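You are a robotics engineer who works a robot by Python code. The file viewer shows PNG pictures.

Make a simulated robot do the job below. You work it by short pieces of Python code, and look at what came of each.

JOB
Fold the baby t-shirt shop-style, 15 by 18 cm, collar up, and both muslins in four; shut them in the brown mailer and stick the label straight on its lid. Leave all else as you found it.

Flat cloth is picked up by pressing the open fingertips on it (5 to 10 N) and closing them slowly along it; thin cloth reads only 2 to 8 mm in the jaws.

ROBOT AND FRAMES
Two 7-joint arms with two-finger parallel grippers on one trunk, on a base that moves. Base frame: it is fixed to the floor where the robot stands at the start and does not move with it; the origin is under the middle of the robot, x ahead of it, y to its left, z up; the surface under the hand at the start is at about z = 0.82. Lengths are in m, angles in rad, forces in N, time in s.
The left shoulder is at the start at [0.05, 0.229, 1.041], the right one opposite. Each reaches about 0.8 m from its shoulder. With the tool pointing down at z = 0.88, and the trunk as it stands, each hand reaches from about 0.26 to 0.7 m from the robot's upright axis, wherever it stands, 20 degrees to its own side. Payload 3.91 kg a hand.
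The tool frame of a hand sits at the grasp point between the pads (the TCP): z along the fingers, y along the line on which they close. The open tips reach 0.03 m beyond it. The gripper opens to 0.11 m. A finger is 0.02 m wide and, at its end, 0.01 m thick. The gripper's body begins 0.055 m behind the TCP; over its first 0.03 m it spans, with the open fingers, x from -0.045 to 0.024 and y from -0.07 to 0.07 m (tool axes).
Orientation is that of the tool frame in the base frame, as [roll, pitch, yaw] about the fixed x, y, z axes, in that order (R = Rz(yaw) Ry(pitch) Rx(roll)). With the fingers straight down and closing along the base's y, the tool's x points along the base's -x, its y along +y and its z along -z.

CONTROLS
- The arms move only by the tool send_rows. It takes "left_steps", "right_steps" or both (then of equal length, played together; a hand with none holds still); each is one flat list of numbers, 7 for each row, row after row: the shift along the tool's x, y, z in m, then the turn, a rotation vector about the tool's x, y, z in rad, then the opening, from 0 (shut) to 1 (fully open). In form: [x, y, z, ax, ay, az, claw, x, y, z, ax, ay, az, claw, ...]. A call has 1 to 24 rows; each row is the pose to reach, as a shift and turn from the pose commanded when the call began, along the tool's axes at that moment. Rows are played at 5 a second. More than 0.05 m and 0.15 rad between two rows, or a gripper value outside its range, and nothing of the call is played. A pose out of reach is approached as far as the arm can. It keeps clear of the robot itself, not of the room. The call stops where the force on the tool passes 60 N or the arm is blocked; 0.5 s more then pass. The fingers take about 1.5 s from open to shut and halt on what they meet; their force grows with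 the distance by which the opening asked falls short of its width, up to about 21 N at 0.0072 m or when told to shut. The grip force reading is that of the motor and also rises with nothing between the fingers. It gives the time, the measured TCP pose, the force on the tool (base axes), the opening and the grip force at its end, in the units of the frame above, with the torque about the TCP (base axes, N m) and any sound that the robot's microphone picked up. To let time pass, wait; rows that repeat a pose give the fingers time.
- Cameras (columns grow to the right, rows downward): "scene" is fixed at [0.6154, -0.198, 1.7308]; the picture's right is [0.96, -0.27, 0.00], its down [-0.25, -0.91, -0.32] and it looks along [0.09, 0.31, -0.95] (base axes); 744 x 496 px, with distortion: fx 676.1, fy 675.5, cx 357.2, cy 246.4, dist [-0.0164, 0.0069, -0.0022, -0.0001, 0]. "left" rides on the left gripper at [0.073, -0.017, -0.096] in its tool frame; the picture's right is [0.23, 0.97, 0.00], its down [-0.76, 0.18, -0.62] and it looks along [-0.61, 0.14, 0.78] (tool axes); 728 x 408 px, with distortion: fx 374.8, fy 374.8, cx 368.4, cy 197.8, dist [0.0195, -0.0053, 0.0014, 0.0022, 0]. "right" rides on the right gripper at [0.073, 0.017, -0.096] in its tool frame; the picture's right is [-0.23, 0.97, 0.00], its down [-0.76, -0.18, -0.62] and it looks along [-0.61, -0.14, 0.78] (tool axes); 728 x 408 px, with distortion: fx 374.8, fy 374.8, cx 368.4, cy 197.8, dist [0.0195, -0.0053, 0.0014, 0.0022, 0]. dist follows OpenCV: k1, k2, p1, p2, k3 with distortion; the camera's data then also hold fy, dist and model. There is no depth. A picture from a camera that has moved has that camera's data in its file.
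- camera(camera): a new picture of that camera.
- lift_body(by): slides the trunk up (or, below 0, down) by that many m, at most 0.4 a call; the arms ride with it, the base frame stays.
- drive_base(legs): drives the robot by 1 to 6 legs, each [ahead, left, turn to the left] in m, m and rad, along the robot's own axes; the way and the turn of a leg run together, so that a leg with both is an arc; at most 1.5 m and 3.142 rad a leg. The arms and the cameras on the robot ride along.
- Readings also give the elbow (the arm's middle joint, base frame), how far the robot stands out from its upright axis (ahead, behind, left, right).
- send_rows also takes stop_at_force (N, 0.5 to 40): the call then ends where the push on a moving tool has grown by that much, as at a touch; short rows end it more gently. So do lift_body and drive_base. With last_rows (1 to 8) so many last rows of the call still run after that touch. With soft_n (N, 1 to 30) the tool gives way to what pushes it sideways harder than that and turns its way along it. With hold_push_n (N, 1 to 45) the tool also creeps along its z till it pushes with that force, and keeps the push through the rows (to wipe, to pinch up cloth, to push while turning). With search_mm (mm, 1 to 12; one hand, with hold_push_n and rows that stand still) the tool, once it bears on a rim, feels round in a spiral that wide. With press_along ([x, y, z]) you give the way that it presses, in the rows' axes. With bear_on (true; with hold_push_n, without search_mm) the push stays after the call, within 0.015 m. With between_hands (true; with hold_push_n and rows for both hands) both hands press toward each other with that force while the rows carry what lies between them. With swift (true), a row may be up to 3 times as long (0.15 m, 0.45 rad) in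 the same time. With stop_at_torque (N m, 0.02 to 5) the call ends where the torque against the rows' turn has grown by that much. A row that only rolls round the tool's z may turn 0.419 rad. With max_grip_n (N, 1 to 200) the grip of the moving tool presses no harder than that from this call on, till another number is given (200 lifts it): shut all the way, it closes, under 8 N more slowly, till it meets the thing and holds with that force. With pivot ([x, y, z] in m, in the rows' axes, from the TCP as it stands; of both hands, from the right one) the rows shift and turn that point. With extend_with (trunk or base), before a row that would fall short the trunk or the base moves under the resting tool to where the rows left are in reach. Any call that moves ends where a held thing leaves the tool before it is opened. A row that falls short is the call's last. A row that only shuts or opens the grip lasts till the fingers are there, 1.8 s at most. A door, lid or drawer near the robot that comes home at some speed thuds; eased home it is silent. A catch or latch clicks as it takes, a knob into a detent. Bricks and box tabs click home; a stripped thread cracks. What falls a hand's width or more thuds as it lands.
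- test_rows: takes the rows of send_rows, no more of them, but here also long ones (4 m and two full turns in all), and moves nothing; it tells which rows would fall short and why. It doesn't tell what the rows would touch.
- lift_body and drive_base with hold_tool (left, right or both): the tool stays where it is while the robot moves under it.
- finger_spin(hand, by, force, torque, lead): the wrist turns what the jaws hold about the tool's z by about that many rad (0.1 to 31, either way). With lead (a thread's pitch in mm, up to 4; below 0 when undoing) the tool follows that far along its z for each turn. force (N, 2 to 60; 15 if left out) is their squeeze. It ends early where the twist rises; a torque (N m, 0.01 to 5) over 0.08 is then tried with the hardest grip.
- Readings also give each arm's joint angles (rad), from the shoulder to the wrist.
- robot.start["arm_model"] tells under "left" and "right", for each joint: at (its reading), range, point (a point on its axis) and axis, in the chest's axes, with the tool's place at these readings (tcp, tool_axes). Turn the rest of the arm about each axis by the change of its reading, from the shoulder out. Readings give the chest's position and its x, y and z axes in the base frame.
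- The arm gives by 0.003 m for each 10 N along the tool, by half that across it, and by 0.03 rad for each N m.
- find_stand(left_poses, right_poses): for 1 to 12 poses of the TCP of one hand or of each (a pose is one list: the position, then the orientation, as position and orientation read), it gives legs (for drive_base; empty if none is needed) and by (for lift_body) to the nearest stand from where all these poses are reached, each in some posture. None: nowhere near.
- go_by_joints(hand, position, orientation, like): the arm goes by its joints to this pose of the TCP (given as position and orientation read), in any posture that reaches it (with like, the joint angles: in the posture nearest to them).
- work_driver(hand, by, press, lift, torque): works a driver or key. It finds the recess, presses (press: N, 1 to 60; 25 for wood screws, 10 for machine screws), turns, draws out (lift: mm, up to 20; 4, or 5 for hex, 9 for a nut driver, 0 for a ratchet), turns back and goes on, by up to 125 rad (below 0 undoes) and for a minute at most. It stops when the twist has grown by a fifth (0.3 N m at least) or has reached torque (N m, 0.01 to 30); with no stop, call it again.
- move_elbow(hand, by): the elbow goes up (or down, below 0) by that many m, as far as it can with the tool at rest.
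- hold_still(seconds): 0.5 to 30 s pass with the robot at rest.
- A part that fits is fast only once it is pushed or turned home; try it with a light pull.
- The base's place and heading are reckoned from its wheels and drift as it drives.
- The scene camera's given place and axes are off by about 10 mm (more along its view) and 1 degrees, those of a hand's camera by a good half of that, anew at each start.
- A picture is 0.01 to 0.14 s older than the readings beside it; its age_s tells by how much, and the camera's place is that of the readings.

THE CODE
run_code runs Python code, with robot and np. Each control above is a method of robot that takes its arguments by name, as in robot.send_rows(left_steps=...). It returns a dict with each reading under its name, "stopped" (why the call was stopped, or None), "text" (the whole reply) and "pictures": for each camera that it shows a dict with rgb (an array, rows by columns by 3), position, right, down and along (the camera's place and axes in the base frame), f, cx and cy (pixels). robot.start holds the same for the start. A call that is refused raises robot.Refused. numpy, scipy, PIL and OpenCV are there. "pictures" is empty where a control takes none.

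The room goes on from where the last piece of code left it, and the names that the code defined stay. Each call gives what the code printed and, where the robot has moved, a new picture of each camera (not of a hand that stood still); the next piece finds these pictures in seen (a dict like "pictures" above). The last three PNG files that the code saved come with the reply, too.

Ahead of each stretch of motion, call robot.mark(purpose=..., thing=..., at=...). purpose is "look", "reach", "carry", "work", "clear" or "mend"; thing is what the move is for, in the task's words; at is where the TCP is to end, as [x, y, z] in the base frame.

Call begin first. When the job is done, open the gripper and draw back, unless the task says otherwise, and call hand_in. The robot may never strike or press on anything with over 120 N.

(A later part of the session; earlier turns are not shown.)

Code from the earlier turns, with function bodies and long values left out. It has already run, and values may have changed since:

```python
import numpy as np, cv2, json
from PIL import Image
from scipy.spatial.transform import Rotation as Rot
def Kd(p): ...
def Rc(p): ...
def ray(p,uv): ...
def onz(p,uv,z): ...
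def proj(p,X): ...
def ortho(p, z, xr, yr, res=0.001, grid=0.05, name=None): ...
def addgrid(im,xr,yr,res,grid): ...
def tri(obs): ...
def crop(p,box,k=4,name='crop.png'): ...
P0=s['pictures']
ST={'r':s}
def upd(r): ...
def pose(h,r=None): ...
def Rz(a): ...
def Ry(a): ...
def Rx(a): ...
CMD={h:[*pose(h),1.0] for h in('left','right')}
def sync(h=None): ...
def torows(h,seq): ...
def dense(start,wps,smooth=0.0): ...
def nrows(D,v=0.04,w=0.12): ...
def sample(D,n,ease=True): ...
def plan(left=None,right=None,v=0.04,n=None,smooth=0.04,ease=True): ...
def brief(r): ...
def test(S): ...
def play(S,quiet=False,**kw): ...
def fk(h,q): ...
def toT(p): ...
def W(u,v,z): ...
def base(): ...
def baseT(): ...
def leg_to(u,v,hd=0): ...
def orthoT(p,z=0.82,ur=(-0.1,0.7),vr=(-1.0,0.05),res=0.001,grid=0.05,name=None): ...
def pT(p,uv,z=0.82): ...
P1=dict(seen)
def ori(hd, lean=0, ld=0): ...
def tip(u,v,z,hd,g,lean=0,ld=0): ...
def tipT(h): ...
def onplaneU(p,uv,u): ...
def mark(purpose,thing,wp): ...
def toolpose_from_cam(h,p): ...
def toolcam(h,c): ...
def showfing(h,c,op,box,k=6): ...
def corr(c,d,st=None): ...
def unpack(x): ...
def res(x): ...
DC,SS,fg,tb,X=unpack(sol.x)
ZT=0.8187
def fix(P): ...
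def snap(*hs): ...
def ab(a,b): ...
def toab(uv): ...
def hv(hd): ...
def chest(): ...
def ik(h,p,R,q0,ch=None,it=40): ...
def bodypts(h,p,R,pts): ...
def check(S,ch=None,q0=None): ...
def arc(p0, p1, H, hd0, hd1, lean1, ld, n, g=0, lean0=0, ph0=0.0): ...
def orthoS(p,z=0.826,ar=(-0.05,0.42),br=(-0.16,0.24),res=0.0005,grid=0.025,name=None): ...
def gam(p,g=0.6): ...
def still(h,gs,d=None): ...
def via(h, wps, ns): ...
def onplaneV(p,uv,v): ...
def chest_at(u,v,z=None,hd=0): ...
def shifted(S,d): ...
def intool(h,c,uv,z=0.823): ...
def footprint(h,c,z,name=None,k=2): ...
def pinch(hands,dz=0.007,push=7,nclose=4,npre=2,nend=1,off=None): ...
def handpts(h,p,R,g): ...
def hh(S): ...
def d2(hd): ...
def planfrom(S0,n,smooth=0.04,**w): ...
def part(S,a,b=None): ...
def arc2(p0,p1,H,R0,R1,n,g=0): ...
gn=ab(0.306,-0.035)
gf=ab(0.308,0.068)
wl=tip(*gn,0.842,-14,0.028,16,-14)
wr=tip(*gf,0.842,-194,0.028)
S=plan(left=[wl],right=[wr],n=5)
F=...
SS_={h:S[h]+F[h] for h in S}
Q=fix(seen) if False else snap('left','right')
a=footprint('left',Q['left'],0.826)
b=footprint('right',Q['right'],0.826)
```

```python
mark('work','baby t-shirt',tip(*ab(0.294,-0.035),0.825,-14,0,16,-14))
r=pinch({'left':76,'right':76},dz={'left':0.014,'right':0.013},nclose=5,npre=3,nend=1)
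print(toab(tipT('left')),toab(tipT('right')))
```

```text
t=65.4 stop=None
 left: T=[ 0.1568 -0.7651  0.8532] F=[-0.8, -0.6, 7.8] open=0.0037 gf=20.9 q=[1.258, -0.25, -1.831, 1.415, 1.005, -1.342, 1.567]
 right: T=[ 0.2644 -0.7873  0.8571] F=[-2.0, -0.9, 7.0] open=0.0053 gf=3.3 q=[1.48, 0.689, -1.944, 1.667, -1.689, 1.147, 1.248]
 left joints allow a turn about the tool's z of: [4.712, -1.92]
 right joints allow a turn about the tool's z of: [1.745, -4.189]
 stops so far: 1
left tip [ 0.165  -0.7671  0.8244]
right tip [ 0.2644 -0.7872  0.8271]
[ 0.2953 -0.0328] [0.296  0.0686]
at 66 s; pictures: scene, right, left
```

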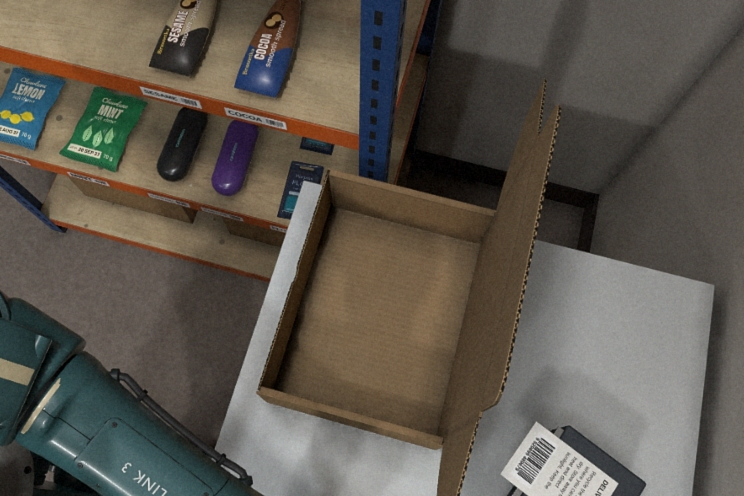

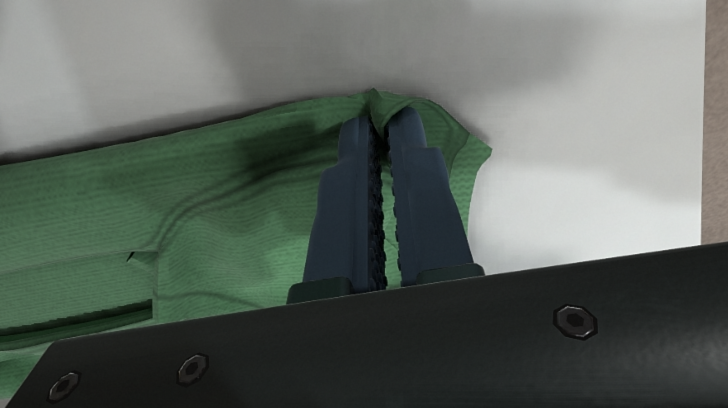

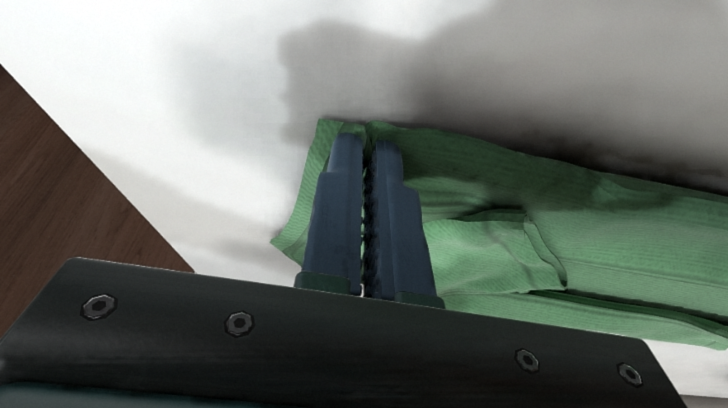

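```python
F={'left':arc2(tipT('left'),[*ab(0.012,-0.011),0.856],0.092,CMD['left'][1],ori(-16,26,-70),18),'right':arc2(tipT('right'),[*ab(0.027,0.090),0.858],0.090,CMD['right'][1],ori(-196,5,-106),18)}
hh(F); test(F)
mark('work','baby t-shirt',F['right'][-1]); r=play(F); print(toab(tipT('left')),tipT('left'),toab(tipT('right')),tipT('right'),r['chest position'])
```

```text
hand-hand min 0.037 at 3
every row is in reach
t=69.6 stop=None
 left: T=[ 0.2374 -0.4795  0.8796] F=[0.1, -0.7, -0.3] open=0.0031 gf=20.8 q=[1.232, 0.846, -1.655, 1.918, 1.288, -0.888, 0.822]
 right: T=[ 0.3377 -0.5238  0.8835] F=[-0.5, -0.1, 0.2] open=0.0025 gf=20.8 q=[1.401, -0.283, -1.834, 0.604, -1.527, 1.396, 1.175]
 left joints allow a turn about the tool's z of: [3.84, -2.269]
 right joints allow a turn about the tool's z of: [1.745, -4.189]
 stops so far: 1
[ 0.0103 -0.0098] [ 0.2419 -0.4917  0.8526] [0.0263 0.0903] [ 0.3371 -0.5265  0.8536] [0.1772, -0.1852, 1.2014]
at 70 s; pictures: scene, right, left
```

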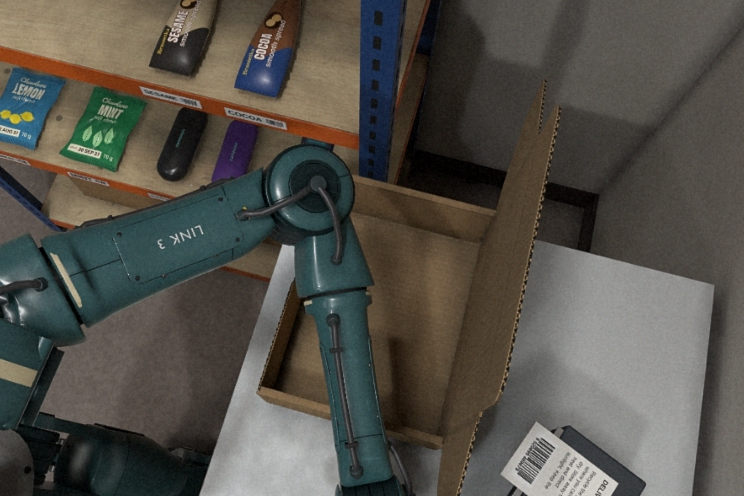

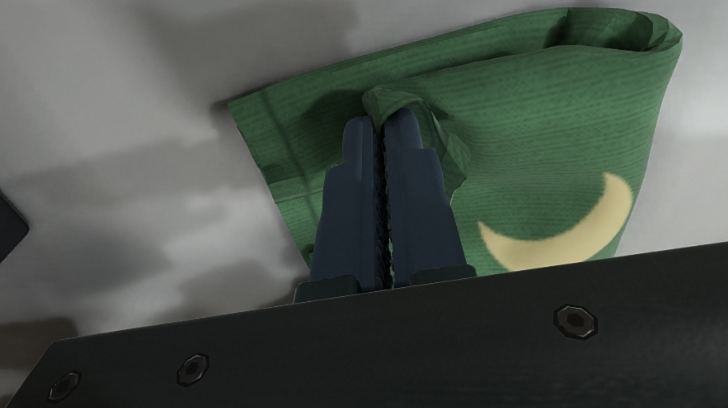

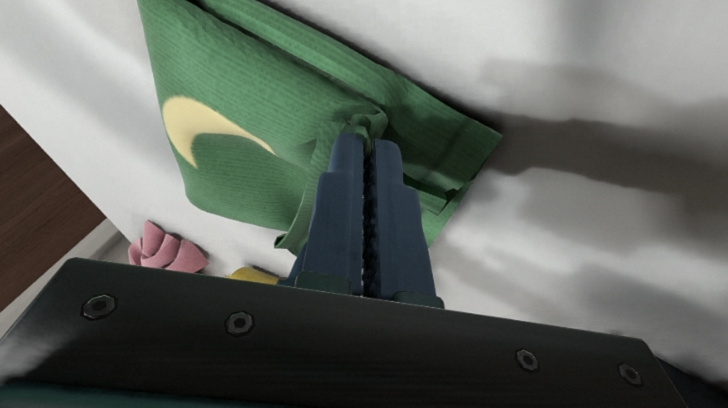

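```python
Q=fix(seen); Q9=Q; a=orthoS(Q['left'],br=(-0.1,0.17),ar=(-0.1,0.25),z=0.828); b=orthoS(Q['right'],br=(-0.1,0.17),ar=(-0.1,0.25),z=0.828); Image.fromarray(np.hstack([a,b])).save('a.png')
crop(np.hstack([gam(Q['left'])[60:280,250:450],gam(Q['right'])[50:270,300:500]]),(0,0,400,220),4,'c.png')
print(toab(pT(Q['left'],[(503,135),(430,247)],0.824)),toab(pT(Q['left'],[(138,0),(187,200)],0.832)))
print(toab(pT(Q['right'],[(227,103),(308,268)],0.824)),toab(pT(Q['right'],[(683,38),(616,255)],0.832)))
```

```text
[[-0.0384 -0.0209]
 [-0.0299  0.0737]] [[ 0.1311 -0.0313]
 [ 0.1616  0.1339]]
[[-0.03    0.1122]
 [-0.0401  0.0088]] [[ 0.1467  0.077 ]
 [ 0.1301 -0.0438]]
at 70 s; pictures: a.png, c.png
```

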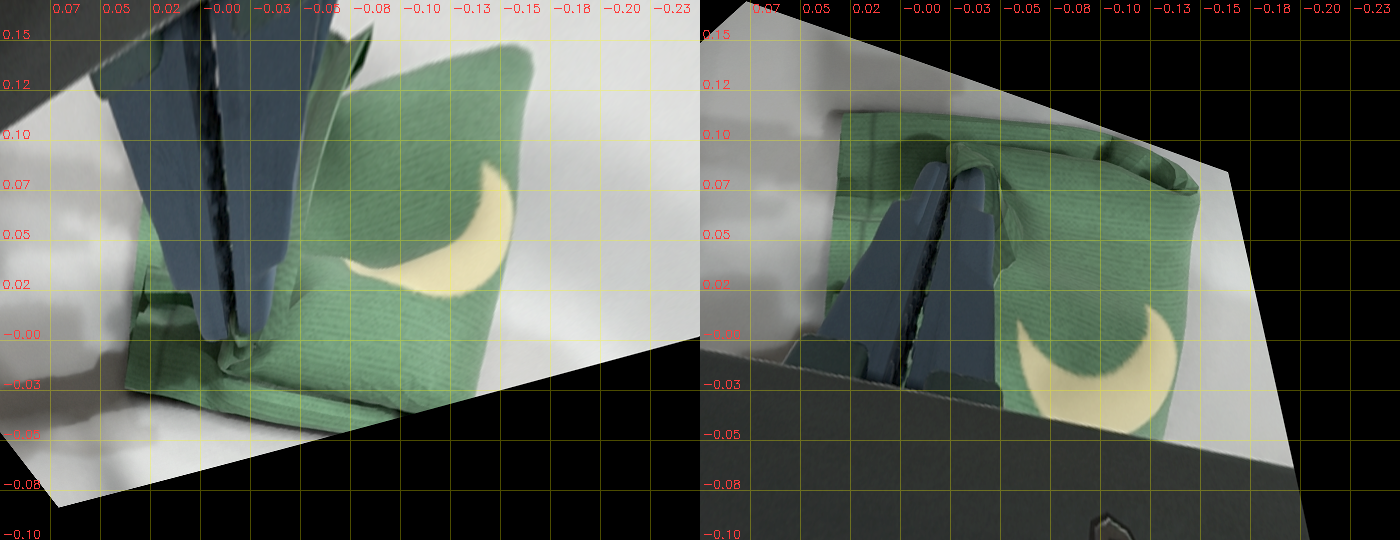

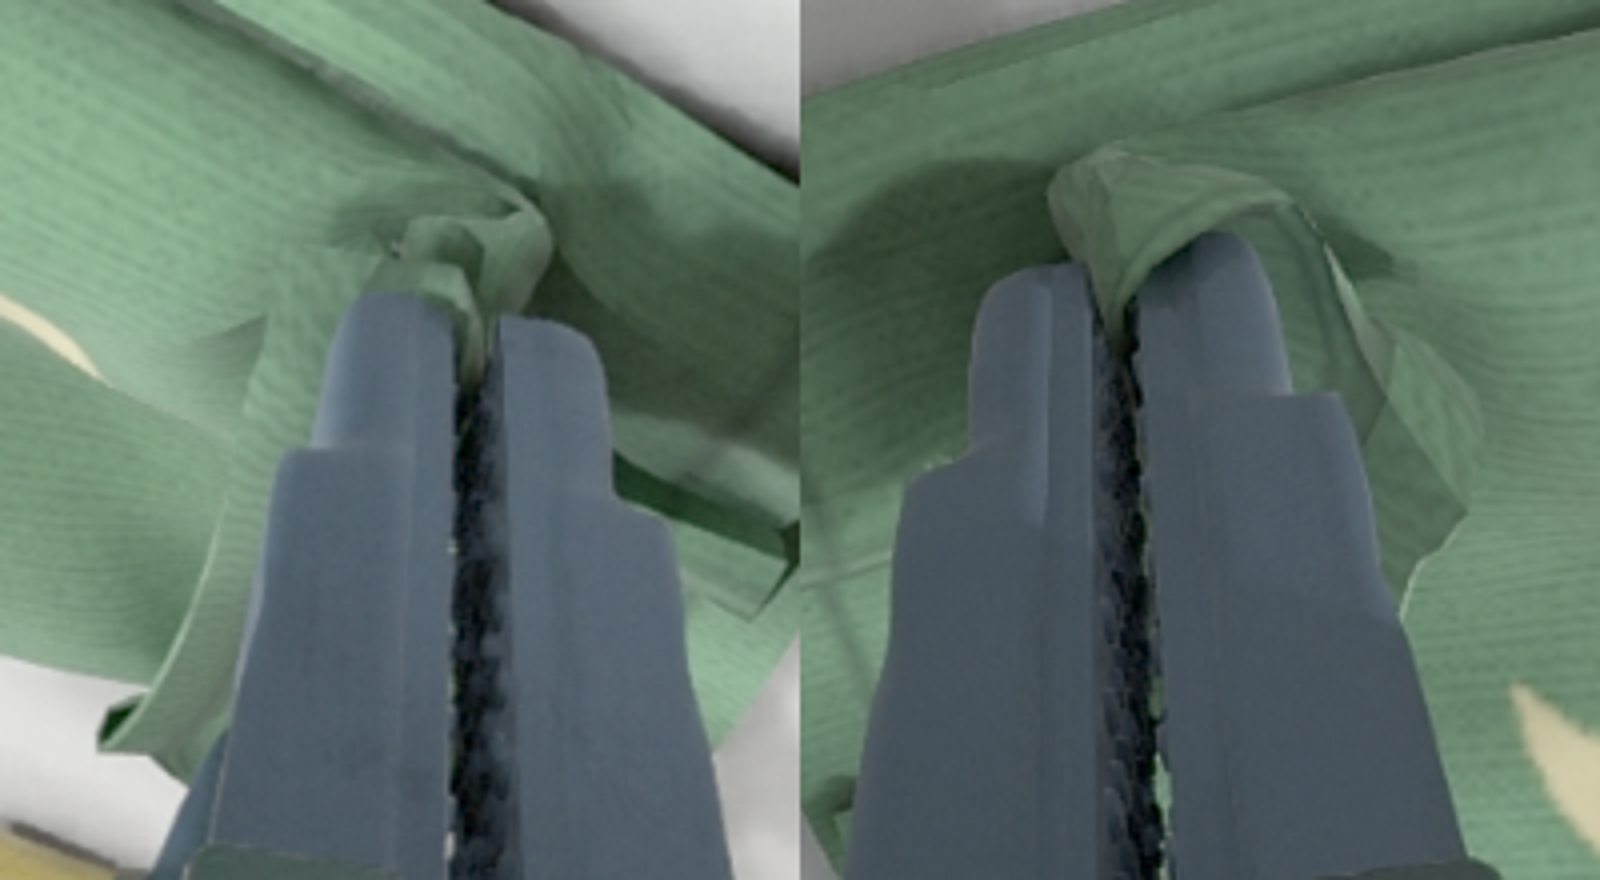

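```python
wl=tip(*ab(0.012,-0.010),0.858,-16,0.09,16,-25); wr=tip(*ab(0.026,0.090),0.858,-196,0.09)
S={'left':via('left',[wl,wl],[5,1]),'right':via('right',[wr,wr],[5,1])}
hh(S); mark('clear','baby t-shirt',wl); r=play(S)
```

```text
hand-hand min 0.037 at 4
t=71.2 stop=None
 left: T=[ 0.2354 -0.4884  0.8833] F=[-0.1, -0.1, -0.4] open=0.0896 gf=0.0 q=[1.323, 0.686, -1.735, 1.97, 1.03, -1.187, 1.134]
 right: T=[ 0.3375 -0.5254  0.884 ] F=[-0.2, 0.0, 0.0] open=0.0899 gf=0.0 q=[1.412, -0.187, -1.808, 0.752, -1.525, 1.319, 1.22]
 left joints allow a turn about the tool's z of: [4.538, -2.967]
 right joints allow a turn about the tool's z of: [1.745, -4.189]
 stops so far: 1
at 71 s; pictures: scene, right, left
```

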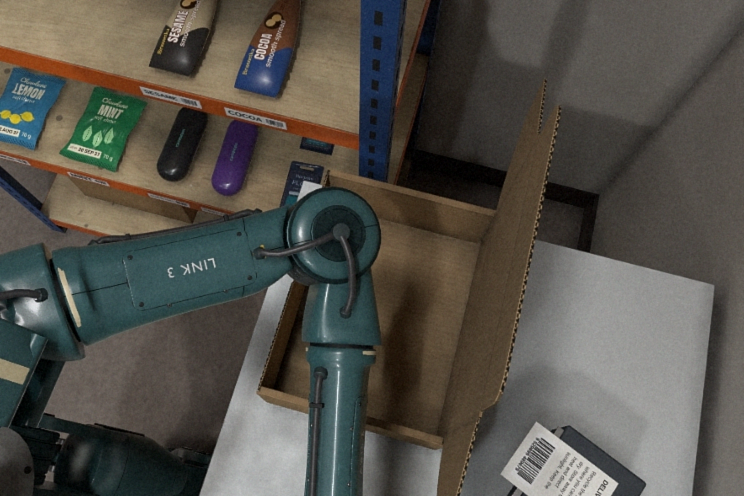

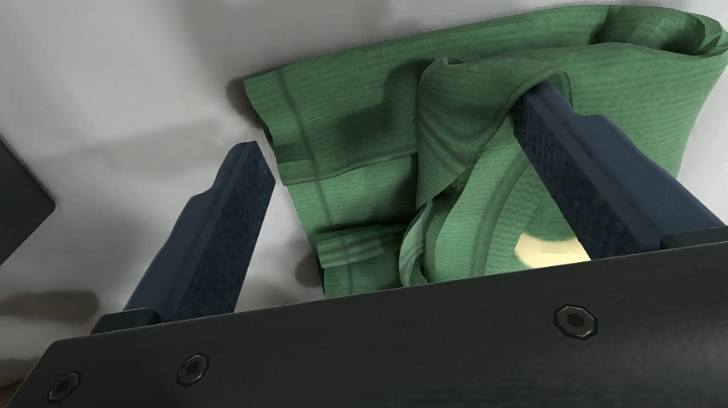

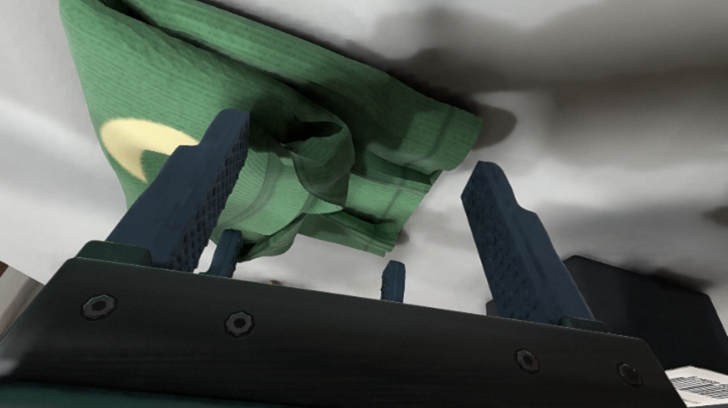

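```python
wl=tip(*ab(0.02,-0.02),0.90,-16,0.09,16,-25); wr=tip(*ab(0.034,0.090),0.905,-196,0.09)
S={'left':via('left',[wl],[4]),'right':via('right',[wr],[4])}
mark('clear','baby t-shirt',wr); r=play(S)
```

```text
t=72.8 stop=None
 left: T=[ 0.2243 -0.4948  0.9253] F=[-0.1, -0.2, -0.3] open=0.0896 gf=0.1 q=[1.408, 0.695, -1.703, 2.059, 1.112, -1.265, 1.175]
 right: T=[ 0.3355 -0.5337  0.9311] F=[-0.2, 0.1, -0.1] open=0.0899 gf=0.1 q=[1.506, -0.115, -1.772, 0.892, -1.497, 1.386, 1.274]
 left joints allow a turn about the tool's z of: [4.363, -2.443]
 right joints allow a turn about the tool's z of: [1.745, -4.189]
 stops so far: 1
at 73 s; pictures: scene, right, left
```

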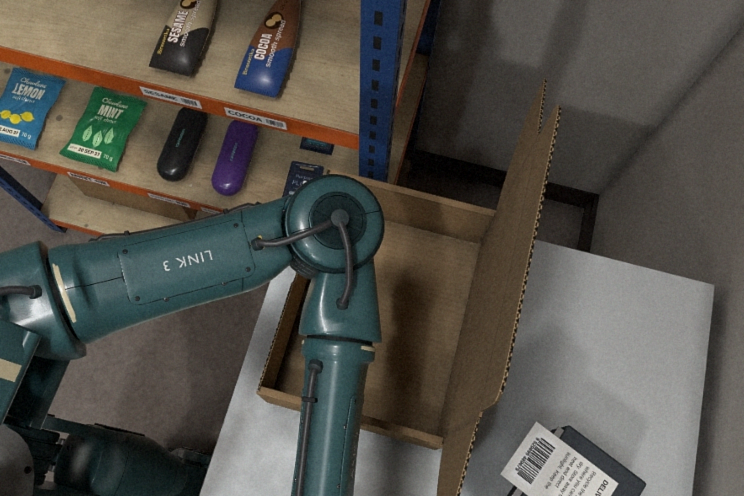

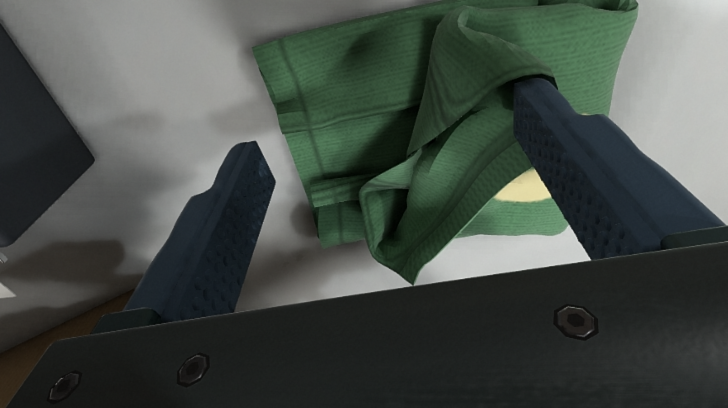

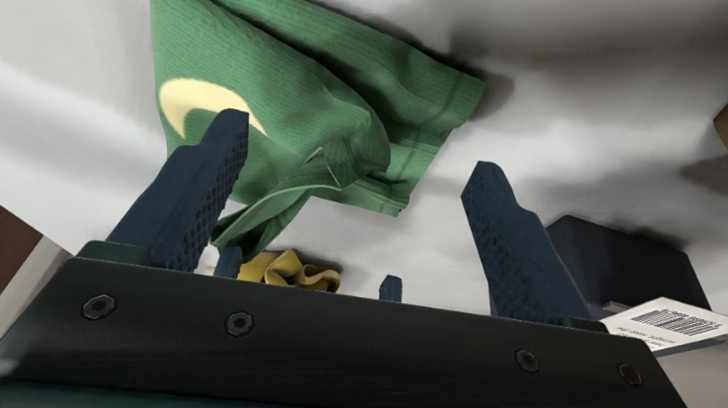

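```python
Q=fix(seen); crop(gam(Q['left'],0.5),(180,130,400,300),6,'a.png'); crop(gam(Q['right'],0.5),(400,0,640,200),6,'b.png')
```

```text
at 73 s; pictures: a.png, b.png
```

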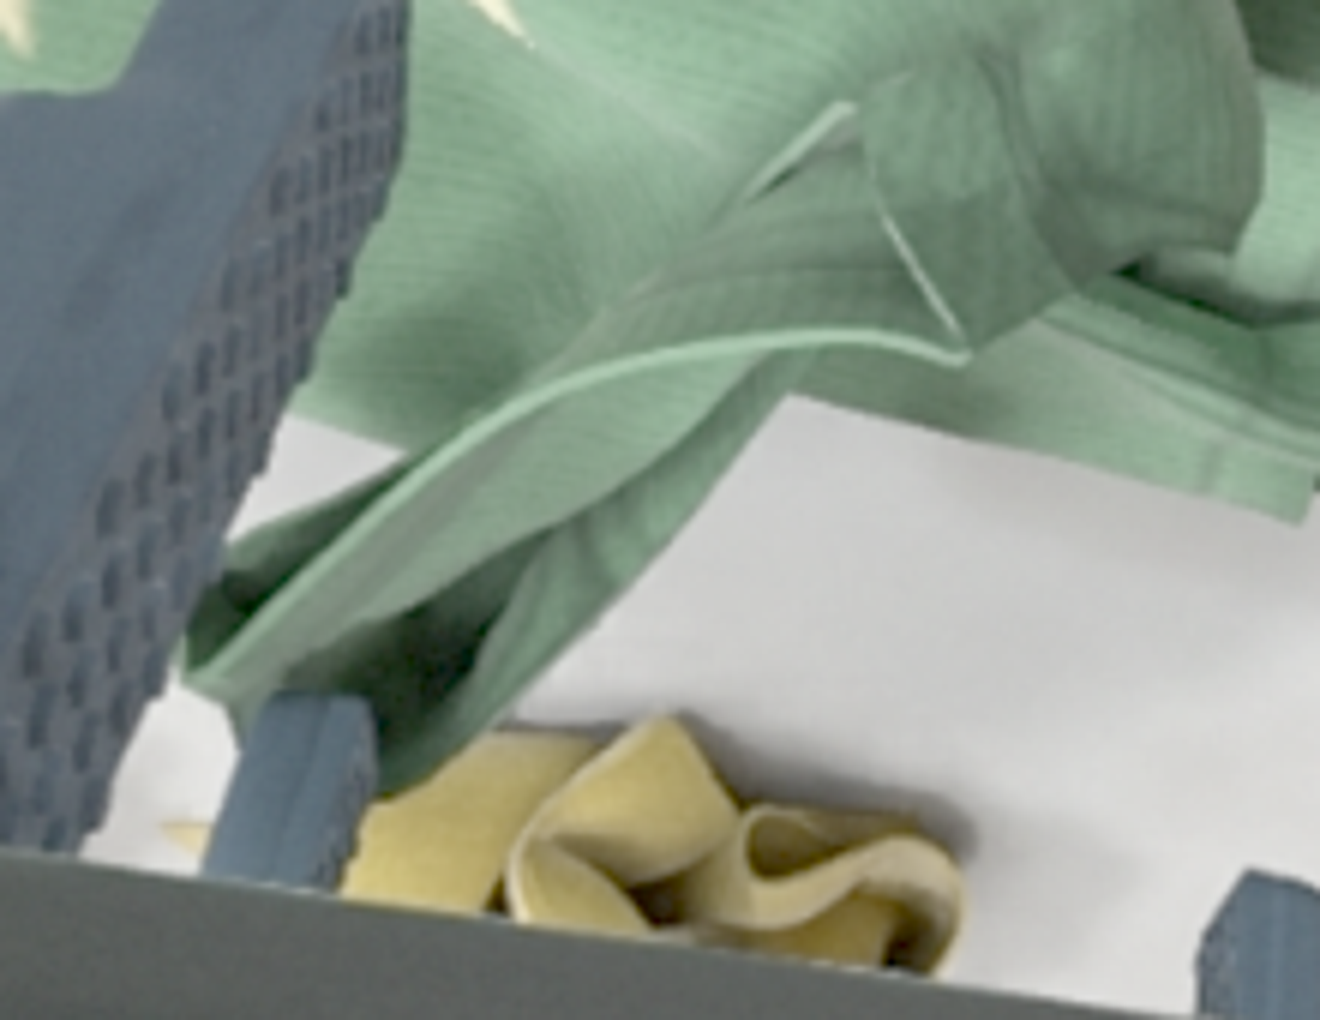

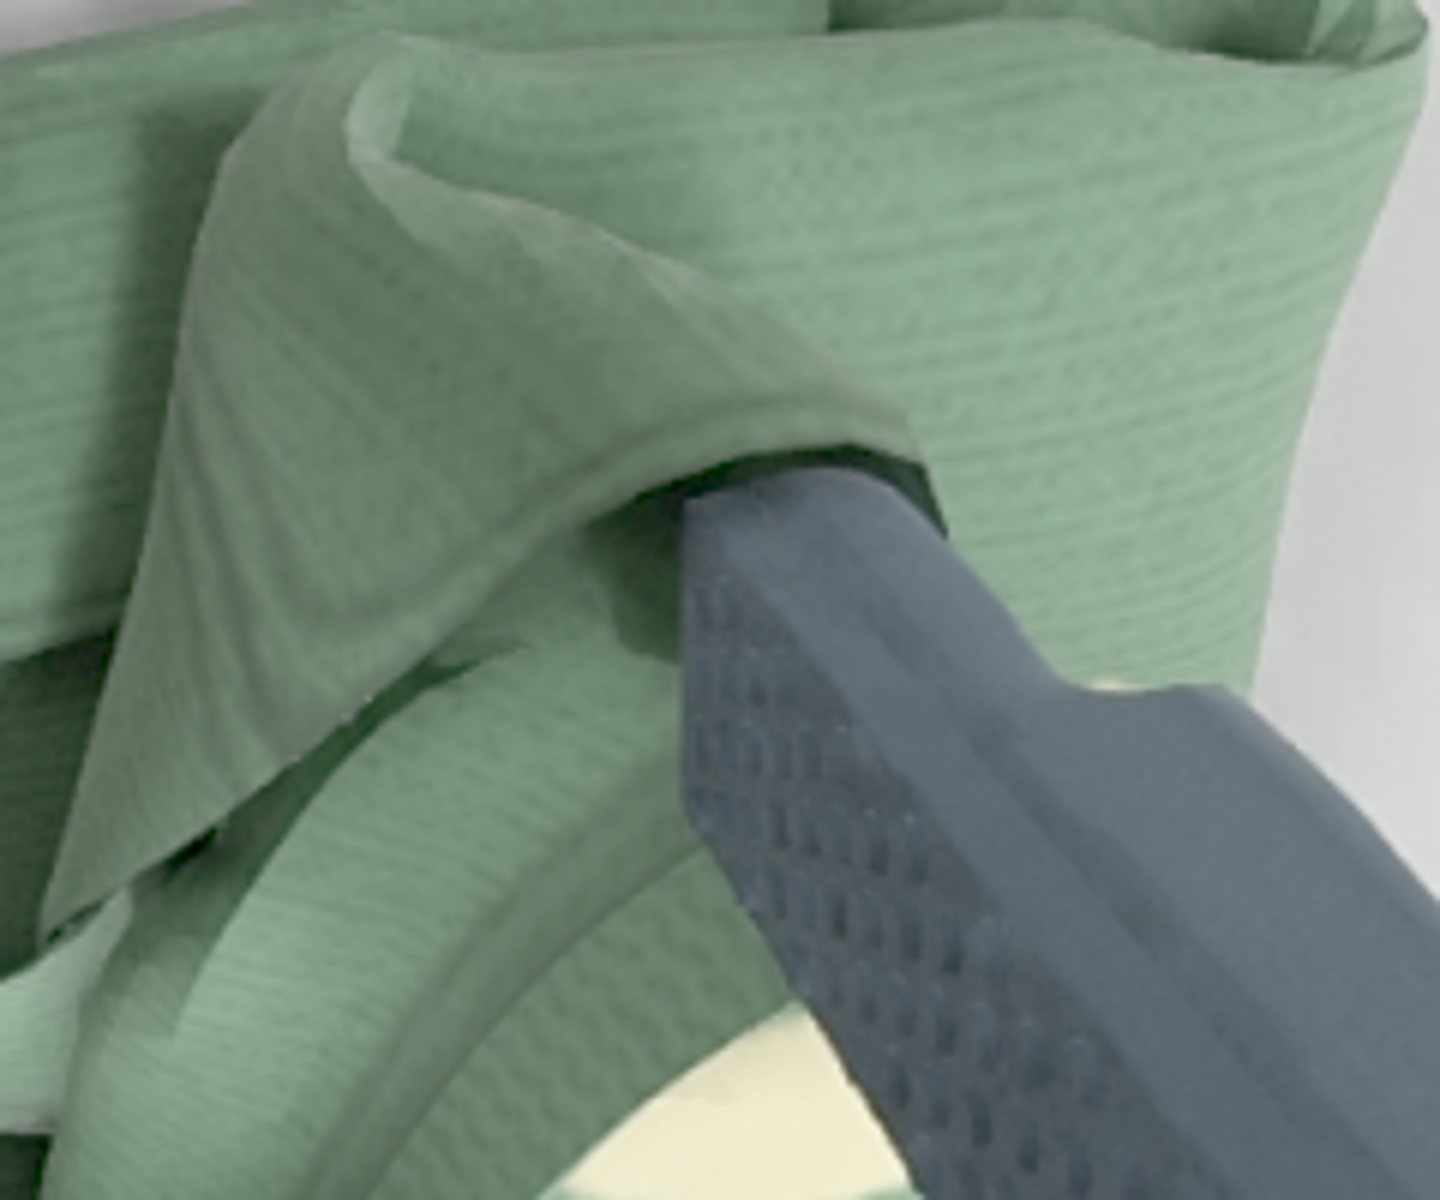

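```python
def rear(a,z,g,lean,b=0.090):
    R=ori(-196,lean,74); p=W(*ab(a,b),z); y=R[:,1]
    if y@hv(-106)<0: y=-y
    return (p-y*g/2-0.03*R[:,2],R,g/0.11)
wps=[rear(0.04,0.905,0.07,6),rear(0.005,0.895,0.05,13),rear(-0.025,0.876,0.035,20),rear(-0.04,0.868,0.03,22)]
S={'right':via('right',wps,[3,3,3,2])}; hh(S); check(S); test(S)
mark('mend','baby t-shirt',wps[-1]); r=play(S)
Q=snap('left','right'); Image.fromarray(gam(Q['left'],0.7)).save('a.png')
```

```text
hand-hand min 0.044 at 10
right ikerr 0.0 {'lid': (0.058, 10), 'wall': (0.131, 10), 'printer': (0.068, 10)} lowest body z 0.921 q [ 1.37 -0.14 -1.68  0.84 -1.53  1.01  1.22] elbow [ 0.1527 -0.7622  1.1374]
every row is in reach
t=75.6 stop=None
 left: T=[ 0.2243 -0.4953  0.9254] F=[-0.2, -0.1, -0.4] open=0.0896 gf=0.1 q=[1.407, 0.693, -1.703, 2.058, 1.112, -1.265, 1.175]
 right: T=[ 0.3512 -0.4583  0.8969] F=[-0.8, 0.1, 0.0] open=0.0295 gf=0.0 q=[1.361, -0.154, -1.684, 0.81, -1.529, 1.012, 1.208]
 right joints allow a turn about the tool's z of: [1.745, -4.189]
 stops so far: 1
at 76 s; pictures: scene, right, a.png
```

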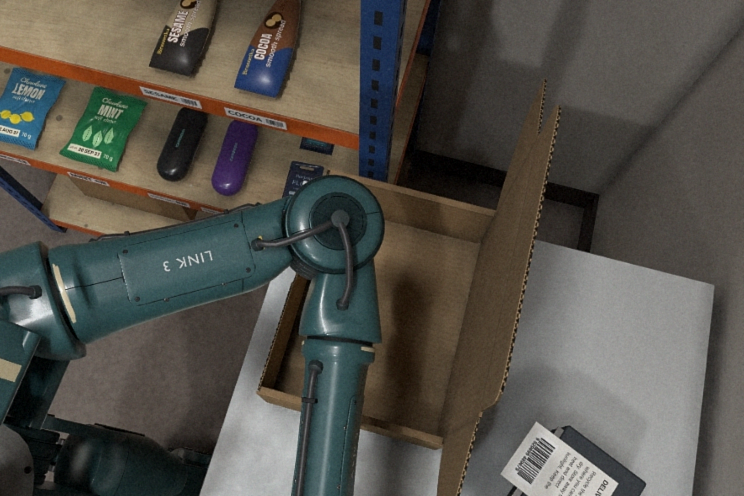

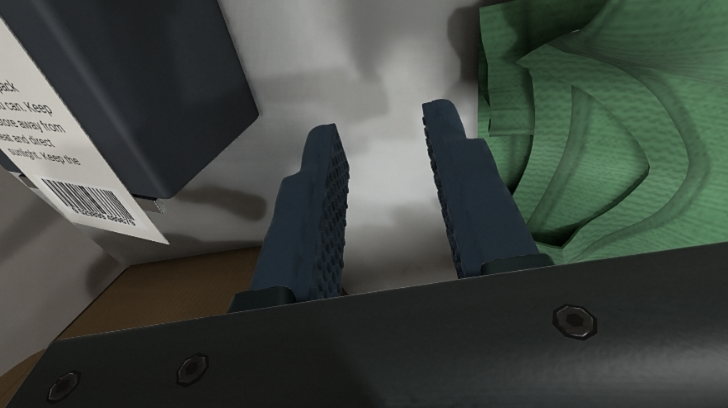

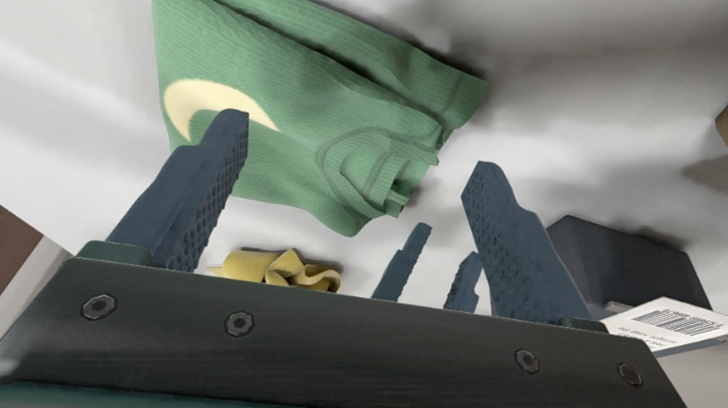

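```python
Q10=Q; a=orthoS(Q['left'],br=(-0.1,0.17),ar=(-0.1,0.25),z=0.835); b=orthoS(Q['right'],br=(-0.1,0.17),ar=(-0.1,0.25),z=0.835); Image.fromarray(np.hstack([a,b])).save('a.png')
sc=corr(P0['scene'],DC['scene'])
print('floor',pT(sc,[(333,208),(481,242),(277,390)],ZT+0.003))
for z in(0.9,0.91,0.92,0.93): print(z,pT(sc,[(328,170),(496,210),(442,448),(257,392)],z)[:,:2].tolist())
l1=corr(P1['left'],DC['left'],SS[1]); r0=corr(P0['right'],DC['right'],SS[0]); l0=corr(P0['left'],DC['left'],SS[0])
print('l1 floor',pT(l1,[(482,124),(652,157)],ZT+0.003),pT(l1,[(441,119)],ZT))
X,e=tri([(sc,(442,448)),(l1,(456,162))]); print(toT(X),e)
X,e=tri([(sc,(496,210)),(l1,(712,208))]); print(toT(X),e)
print('r0',pT(r0,[(570,197),(508,271)],ZT),'l0',pT(l0,[(306,206),(0,3)],ZT))
crop(P0['scene'],(240,60,600,496),3,'b.png')
```

```text
floor [[ 0.0558 -0.03    0.8217]
 [ 0.2736 -0.0229  0.8217]
 [ 0.0577 -0.3001  0.8217]]
0.9 [[0.0451, -0.0085], [0.2758, -0.0039], [0.2775, -0.3184], [0.0463, -0.3155]]
0.91 [[0.0469, -0.0129], [0.2747, -0.0084], [0.2764, -0.3191], [0.048, -0.3162]]
0.92 [[0.0486, -0.0173], [0.2737, -0.0128], [0.2754, -0.3197], [0.0497, -0.3169]]
0.93 [[0.0503, -0.0217], [0.2726, -0.0173], [0.2743, -0.3204], [0.0514, -0.3176]]
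l1 floor [[ 0.2722 -0.2616  0.8217]
 [ 0.2684 -0.0194  0.8217]] [ 0.2783 -0.3137  0.8187]
[ 0.2735 -0.319   0.9278] [array([-0.6, -1.3]), array([-1.5,  0.6])]
[ 0.2711 -0.014   0.9251] [array([-1.3, -1.2]), array([-2.3,  1. ])]
r0 [[ 0.0502 -0.3148  0.8187]
 [ 0.1499 -0.3149  0.8187]] l0 [[ 0.0517 -0.0205  0.8187]
 [ 0.0529 -0.2719  0.8187]]
at 76 s; pictures: a.png, b.png
```

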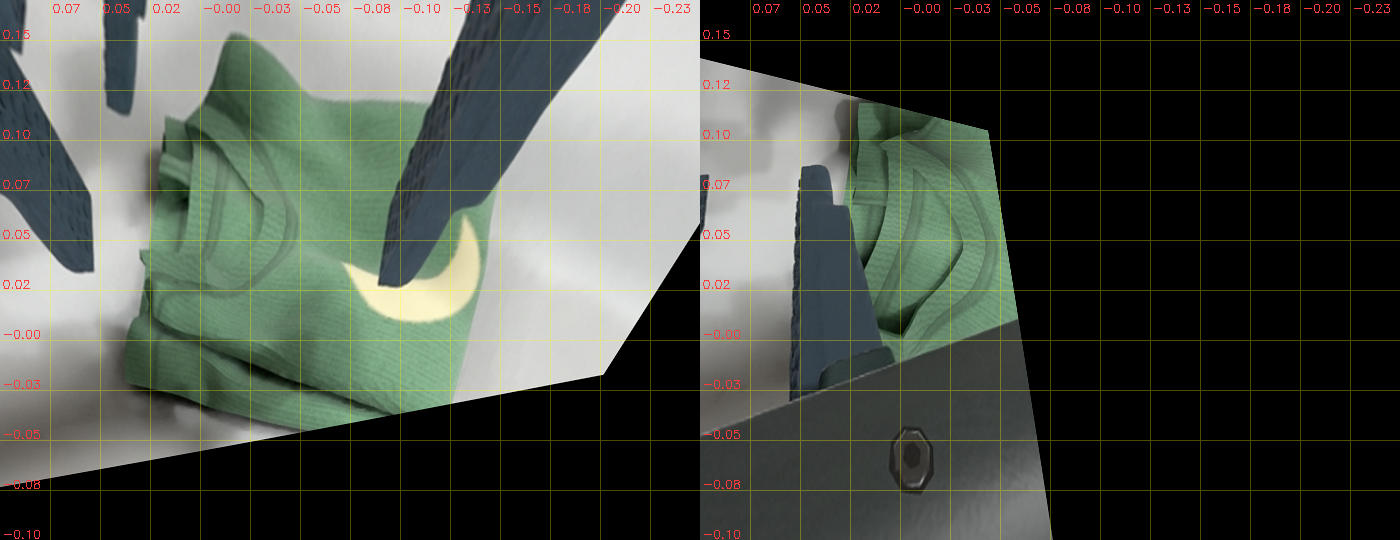

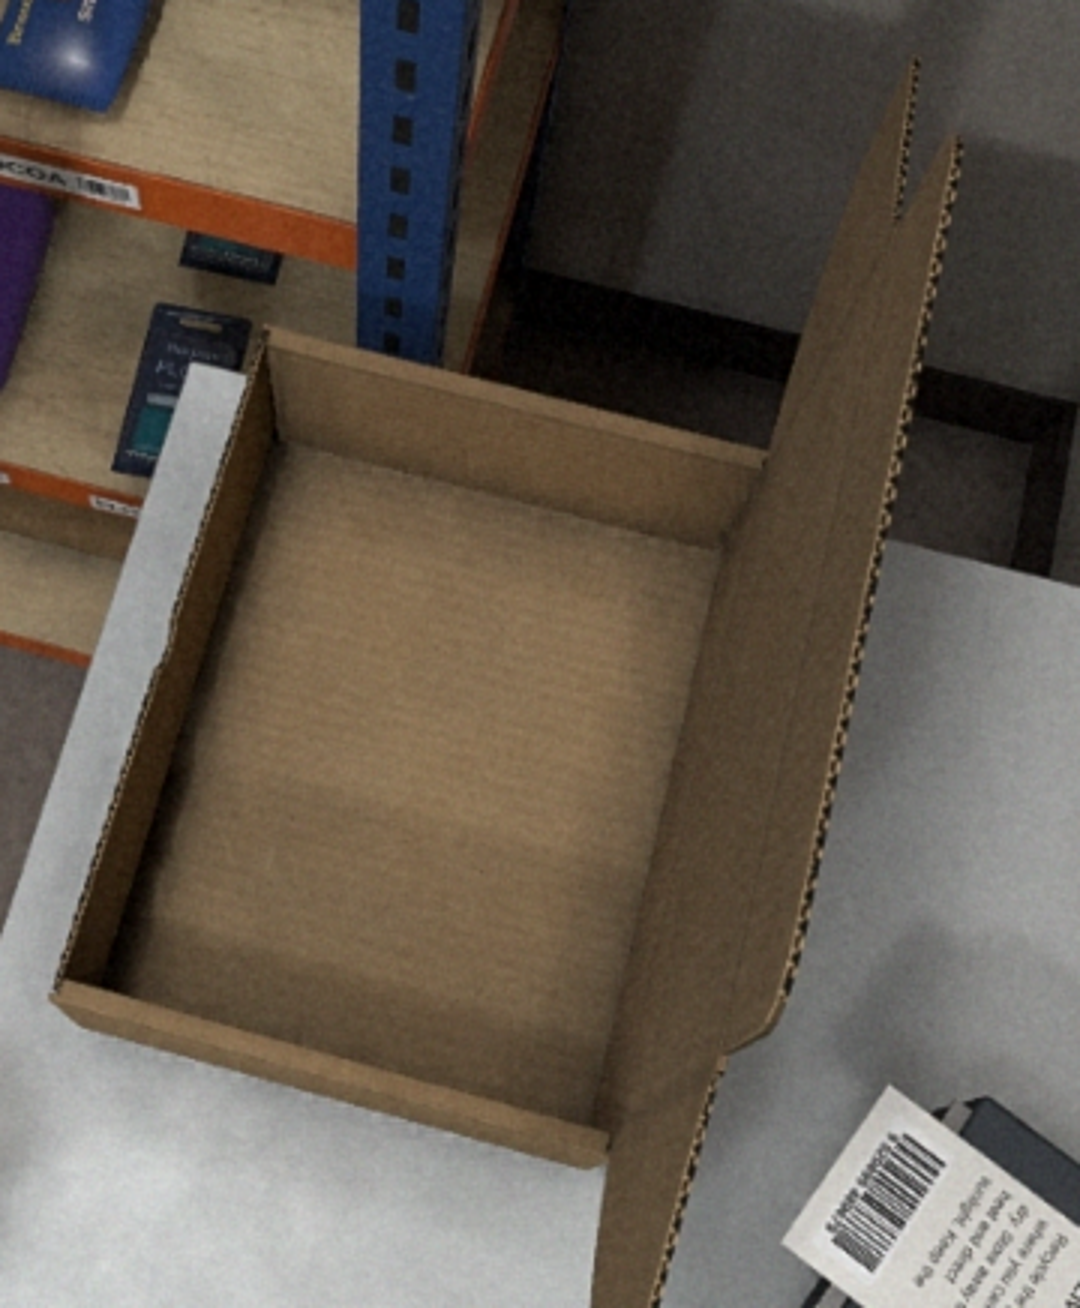

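```python
def armarm(S):
    n=len(next(iter(S.values()))); q={h:ST['r'][h+'_joint angles'] for h in CMD}; o=[]
    for i in range(n):
        B={}
        for h in CMD:
            p,R,g=S[h][i] if h in S else CMD[h]
            q[h],e,pts=ik(h,p,R,q[h]); A,ra=handpts(h,p,R,g)
            F=np.array([pts[3]*(1-t)+pts[5]*t for t in np.linspace(0,1,8)]); B[h]=(np.vstack([A,F]),np.r_[ra,[0.055,0.05]+[0.04]*6])
        o.append((np.linalg.norm(B['left'][0][:,None]-B['right'][0][None],axis=2)-B['left'][1][:,None]-B['right'][1][None]).min())
    print('arm-arm min',round(min(o),3),'at',int(np.argmin(o)))
gc=ab(0.122,0.031); print(gc)
n=16
Sr=sample(dense(tuple(CMD['right']),[tip(0.35,-0.52,0.94,-205,0.03,10,74),tip(0.36,-0.87,1.03,-262,0.03)],0.04),n)
Sl=[tuple(CMD['left'])]*6+sample(dense(tuple(CMD['left']),[tip(gc[0]-0.01,gc[1]+0.01,0.915,-20,0.05,9,70)]),n-6)
S={'left':Sl,'right':Sr}; armarm(S); check(S); test(S);
```

```text
[ 0.2607 -0.6092]
arm-arm min 0.046 at 0
left ikerr 0.0 {'lid': (0.042, 5), 'wall': (0.119, 5), 'printer': (0.154, 5)} lowest body z 0.968 q [ 1.49  0.14 -1.68  1.52  1.42 -1.58  1.05] elbow [ 0.1672 -0.3423  1.1721]
right ikerr 0.0001 {'lid': (0.061, 0), 'wall': (0.137, 0), 'printer': (0.074, 0)} lowest body z 0.928 q [ 1.78  0.71 -1.75  1.3  -1.41  1.57  1.99] elbow [ 0.0953 -1.0128  1.2475]
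every row is in reach
at 76 s; pictures: scene
```

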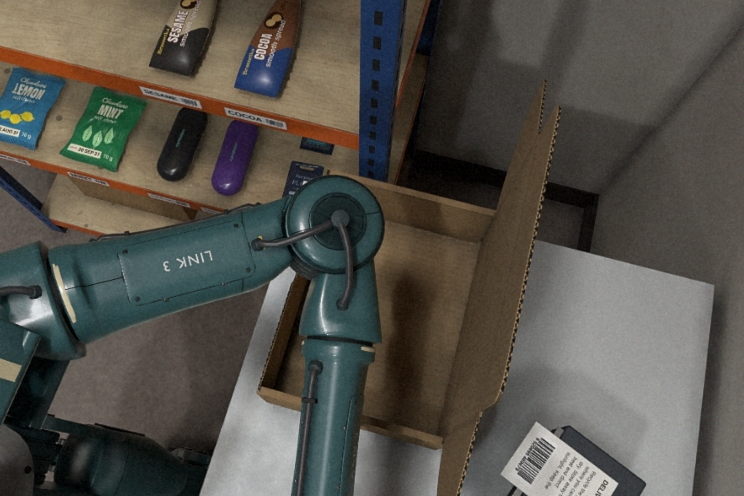

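```python
mark('reach','baby t-shirt',S['left'][-1]); r=play(S)
Q=snap('left','right'); Q11=Q
a=orthoS(Q['left'],br=(-0.1,0.17),ar=(-0.1,0.25),z=0.832); b=orthoS(Q['right'],br=(-0.1,0.17),ar=(-0.1,0.25),z=0.832); Image.fromarray(np.hstack([a,b])).save('a.png')
```

```text
t=79.3 stop=None
 left: T=[ 0.2506 -0.6032  0.9414] F=[-0.3, -0.1, -0.4] open=0.0515 gf=0.0 q=[1.464, 0.145, -1.667, 1.51, 1.396, -1.587, 1.038]
 right: T=[ 0.3603 -0.869   1.0568] F=[-0.2, 0.0, 0.1] open=0.0295 gf=0.1 q=[1.775, 0.709, -1.761, 1.295, -1.408, 1.564, 1.993]
 left joints allow a turn about the tool's z of: [4.014, -1.92]
 right joints allow a turn about the tool's z of: [1.047, -4.887]
 stops so far: 1
at 79 s; pictures: scene, right, left, a.png
```

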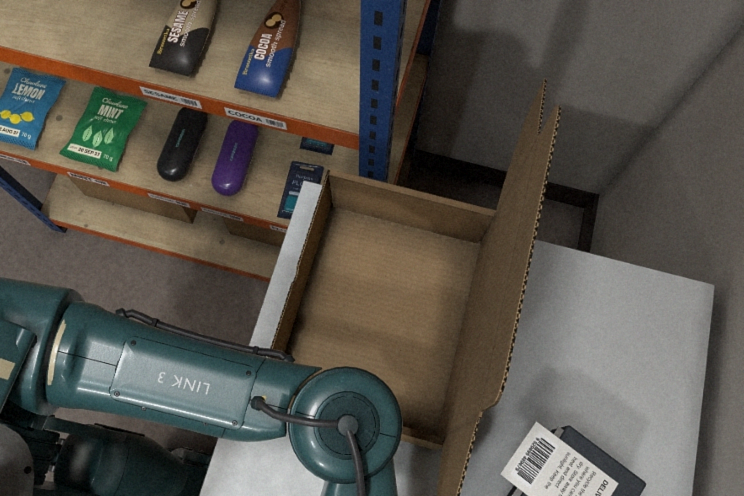

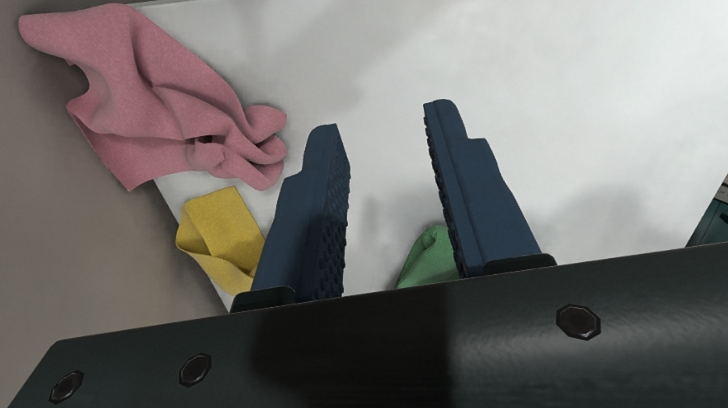

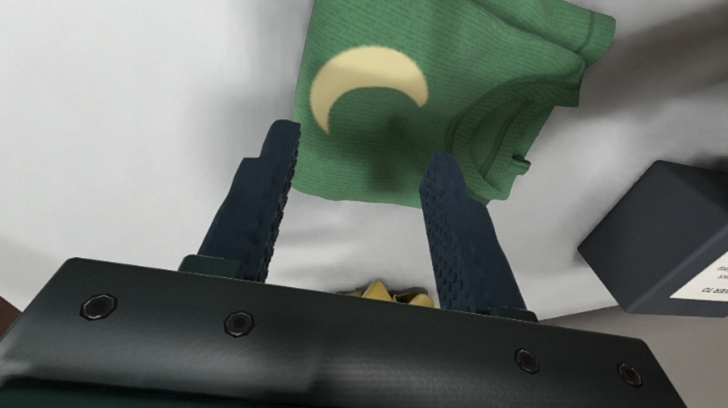

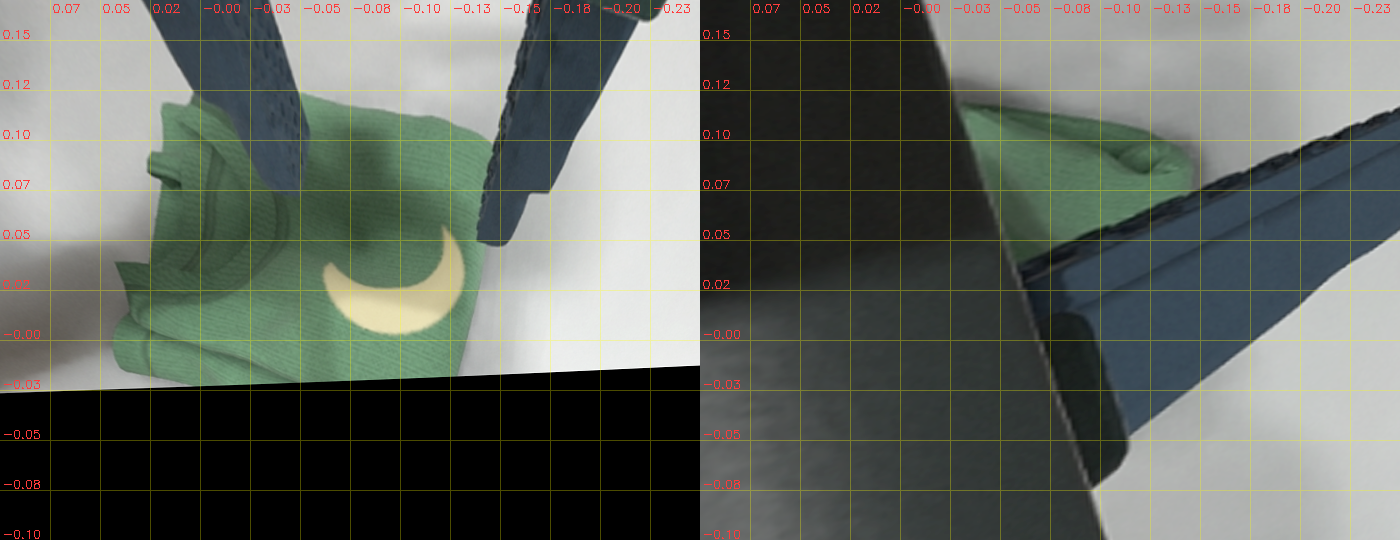

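```python
wl=tip(*ab(0.119,0.024),0.834,-21,0.05,5,69)
S={'left':via('left',[tip(*ab(0.121,0.024),0.87,-21,0.05,5,69),wl],[2,3])}
mark('reach','baby t-shirt',wl); r=play(S,quiet=True)
r=pinch({'left':69},dz=0.008,nclose=7,npre=2,nend=2,push=8)
```

```text
t=83.1 stop=None
 left: T=[ 0.2628 -0.5867  0.8547] F=[-1.8, -0.8, 8.1] open=0.0093 gf=20.6 q=[1.314, 0.187, -1.737, 1.414, 1.295, -1.391, 0.93]
 right: T=[ 0.3595 -0.8692  1.0564] F=[-0.4, -0.1, 0.0] open=0.0295 gf=0.0 q=[1.791, 0.707, -1.794, 1.297, -1.391, 1.545, 1.991]
 left_mean force: [-2.1, -0.99, 8.16]
 right_mean force: [-0.35, -0.2, -0.03]
 left joints allow a turn about the tool's z of: [3.84, -2.793]
 stops so far: 1
left tip [ 0.2638 -0.5843  0.8248]
at 83 s; pictures: scene, left
```

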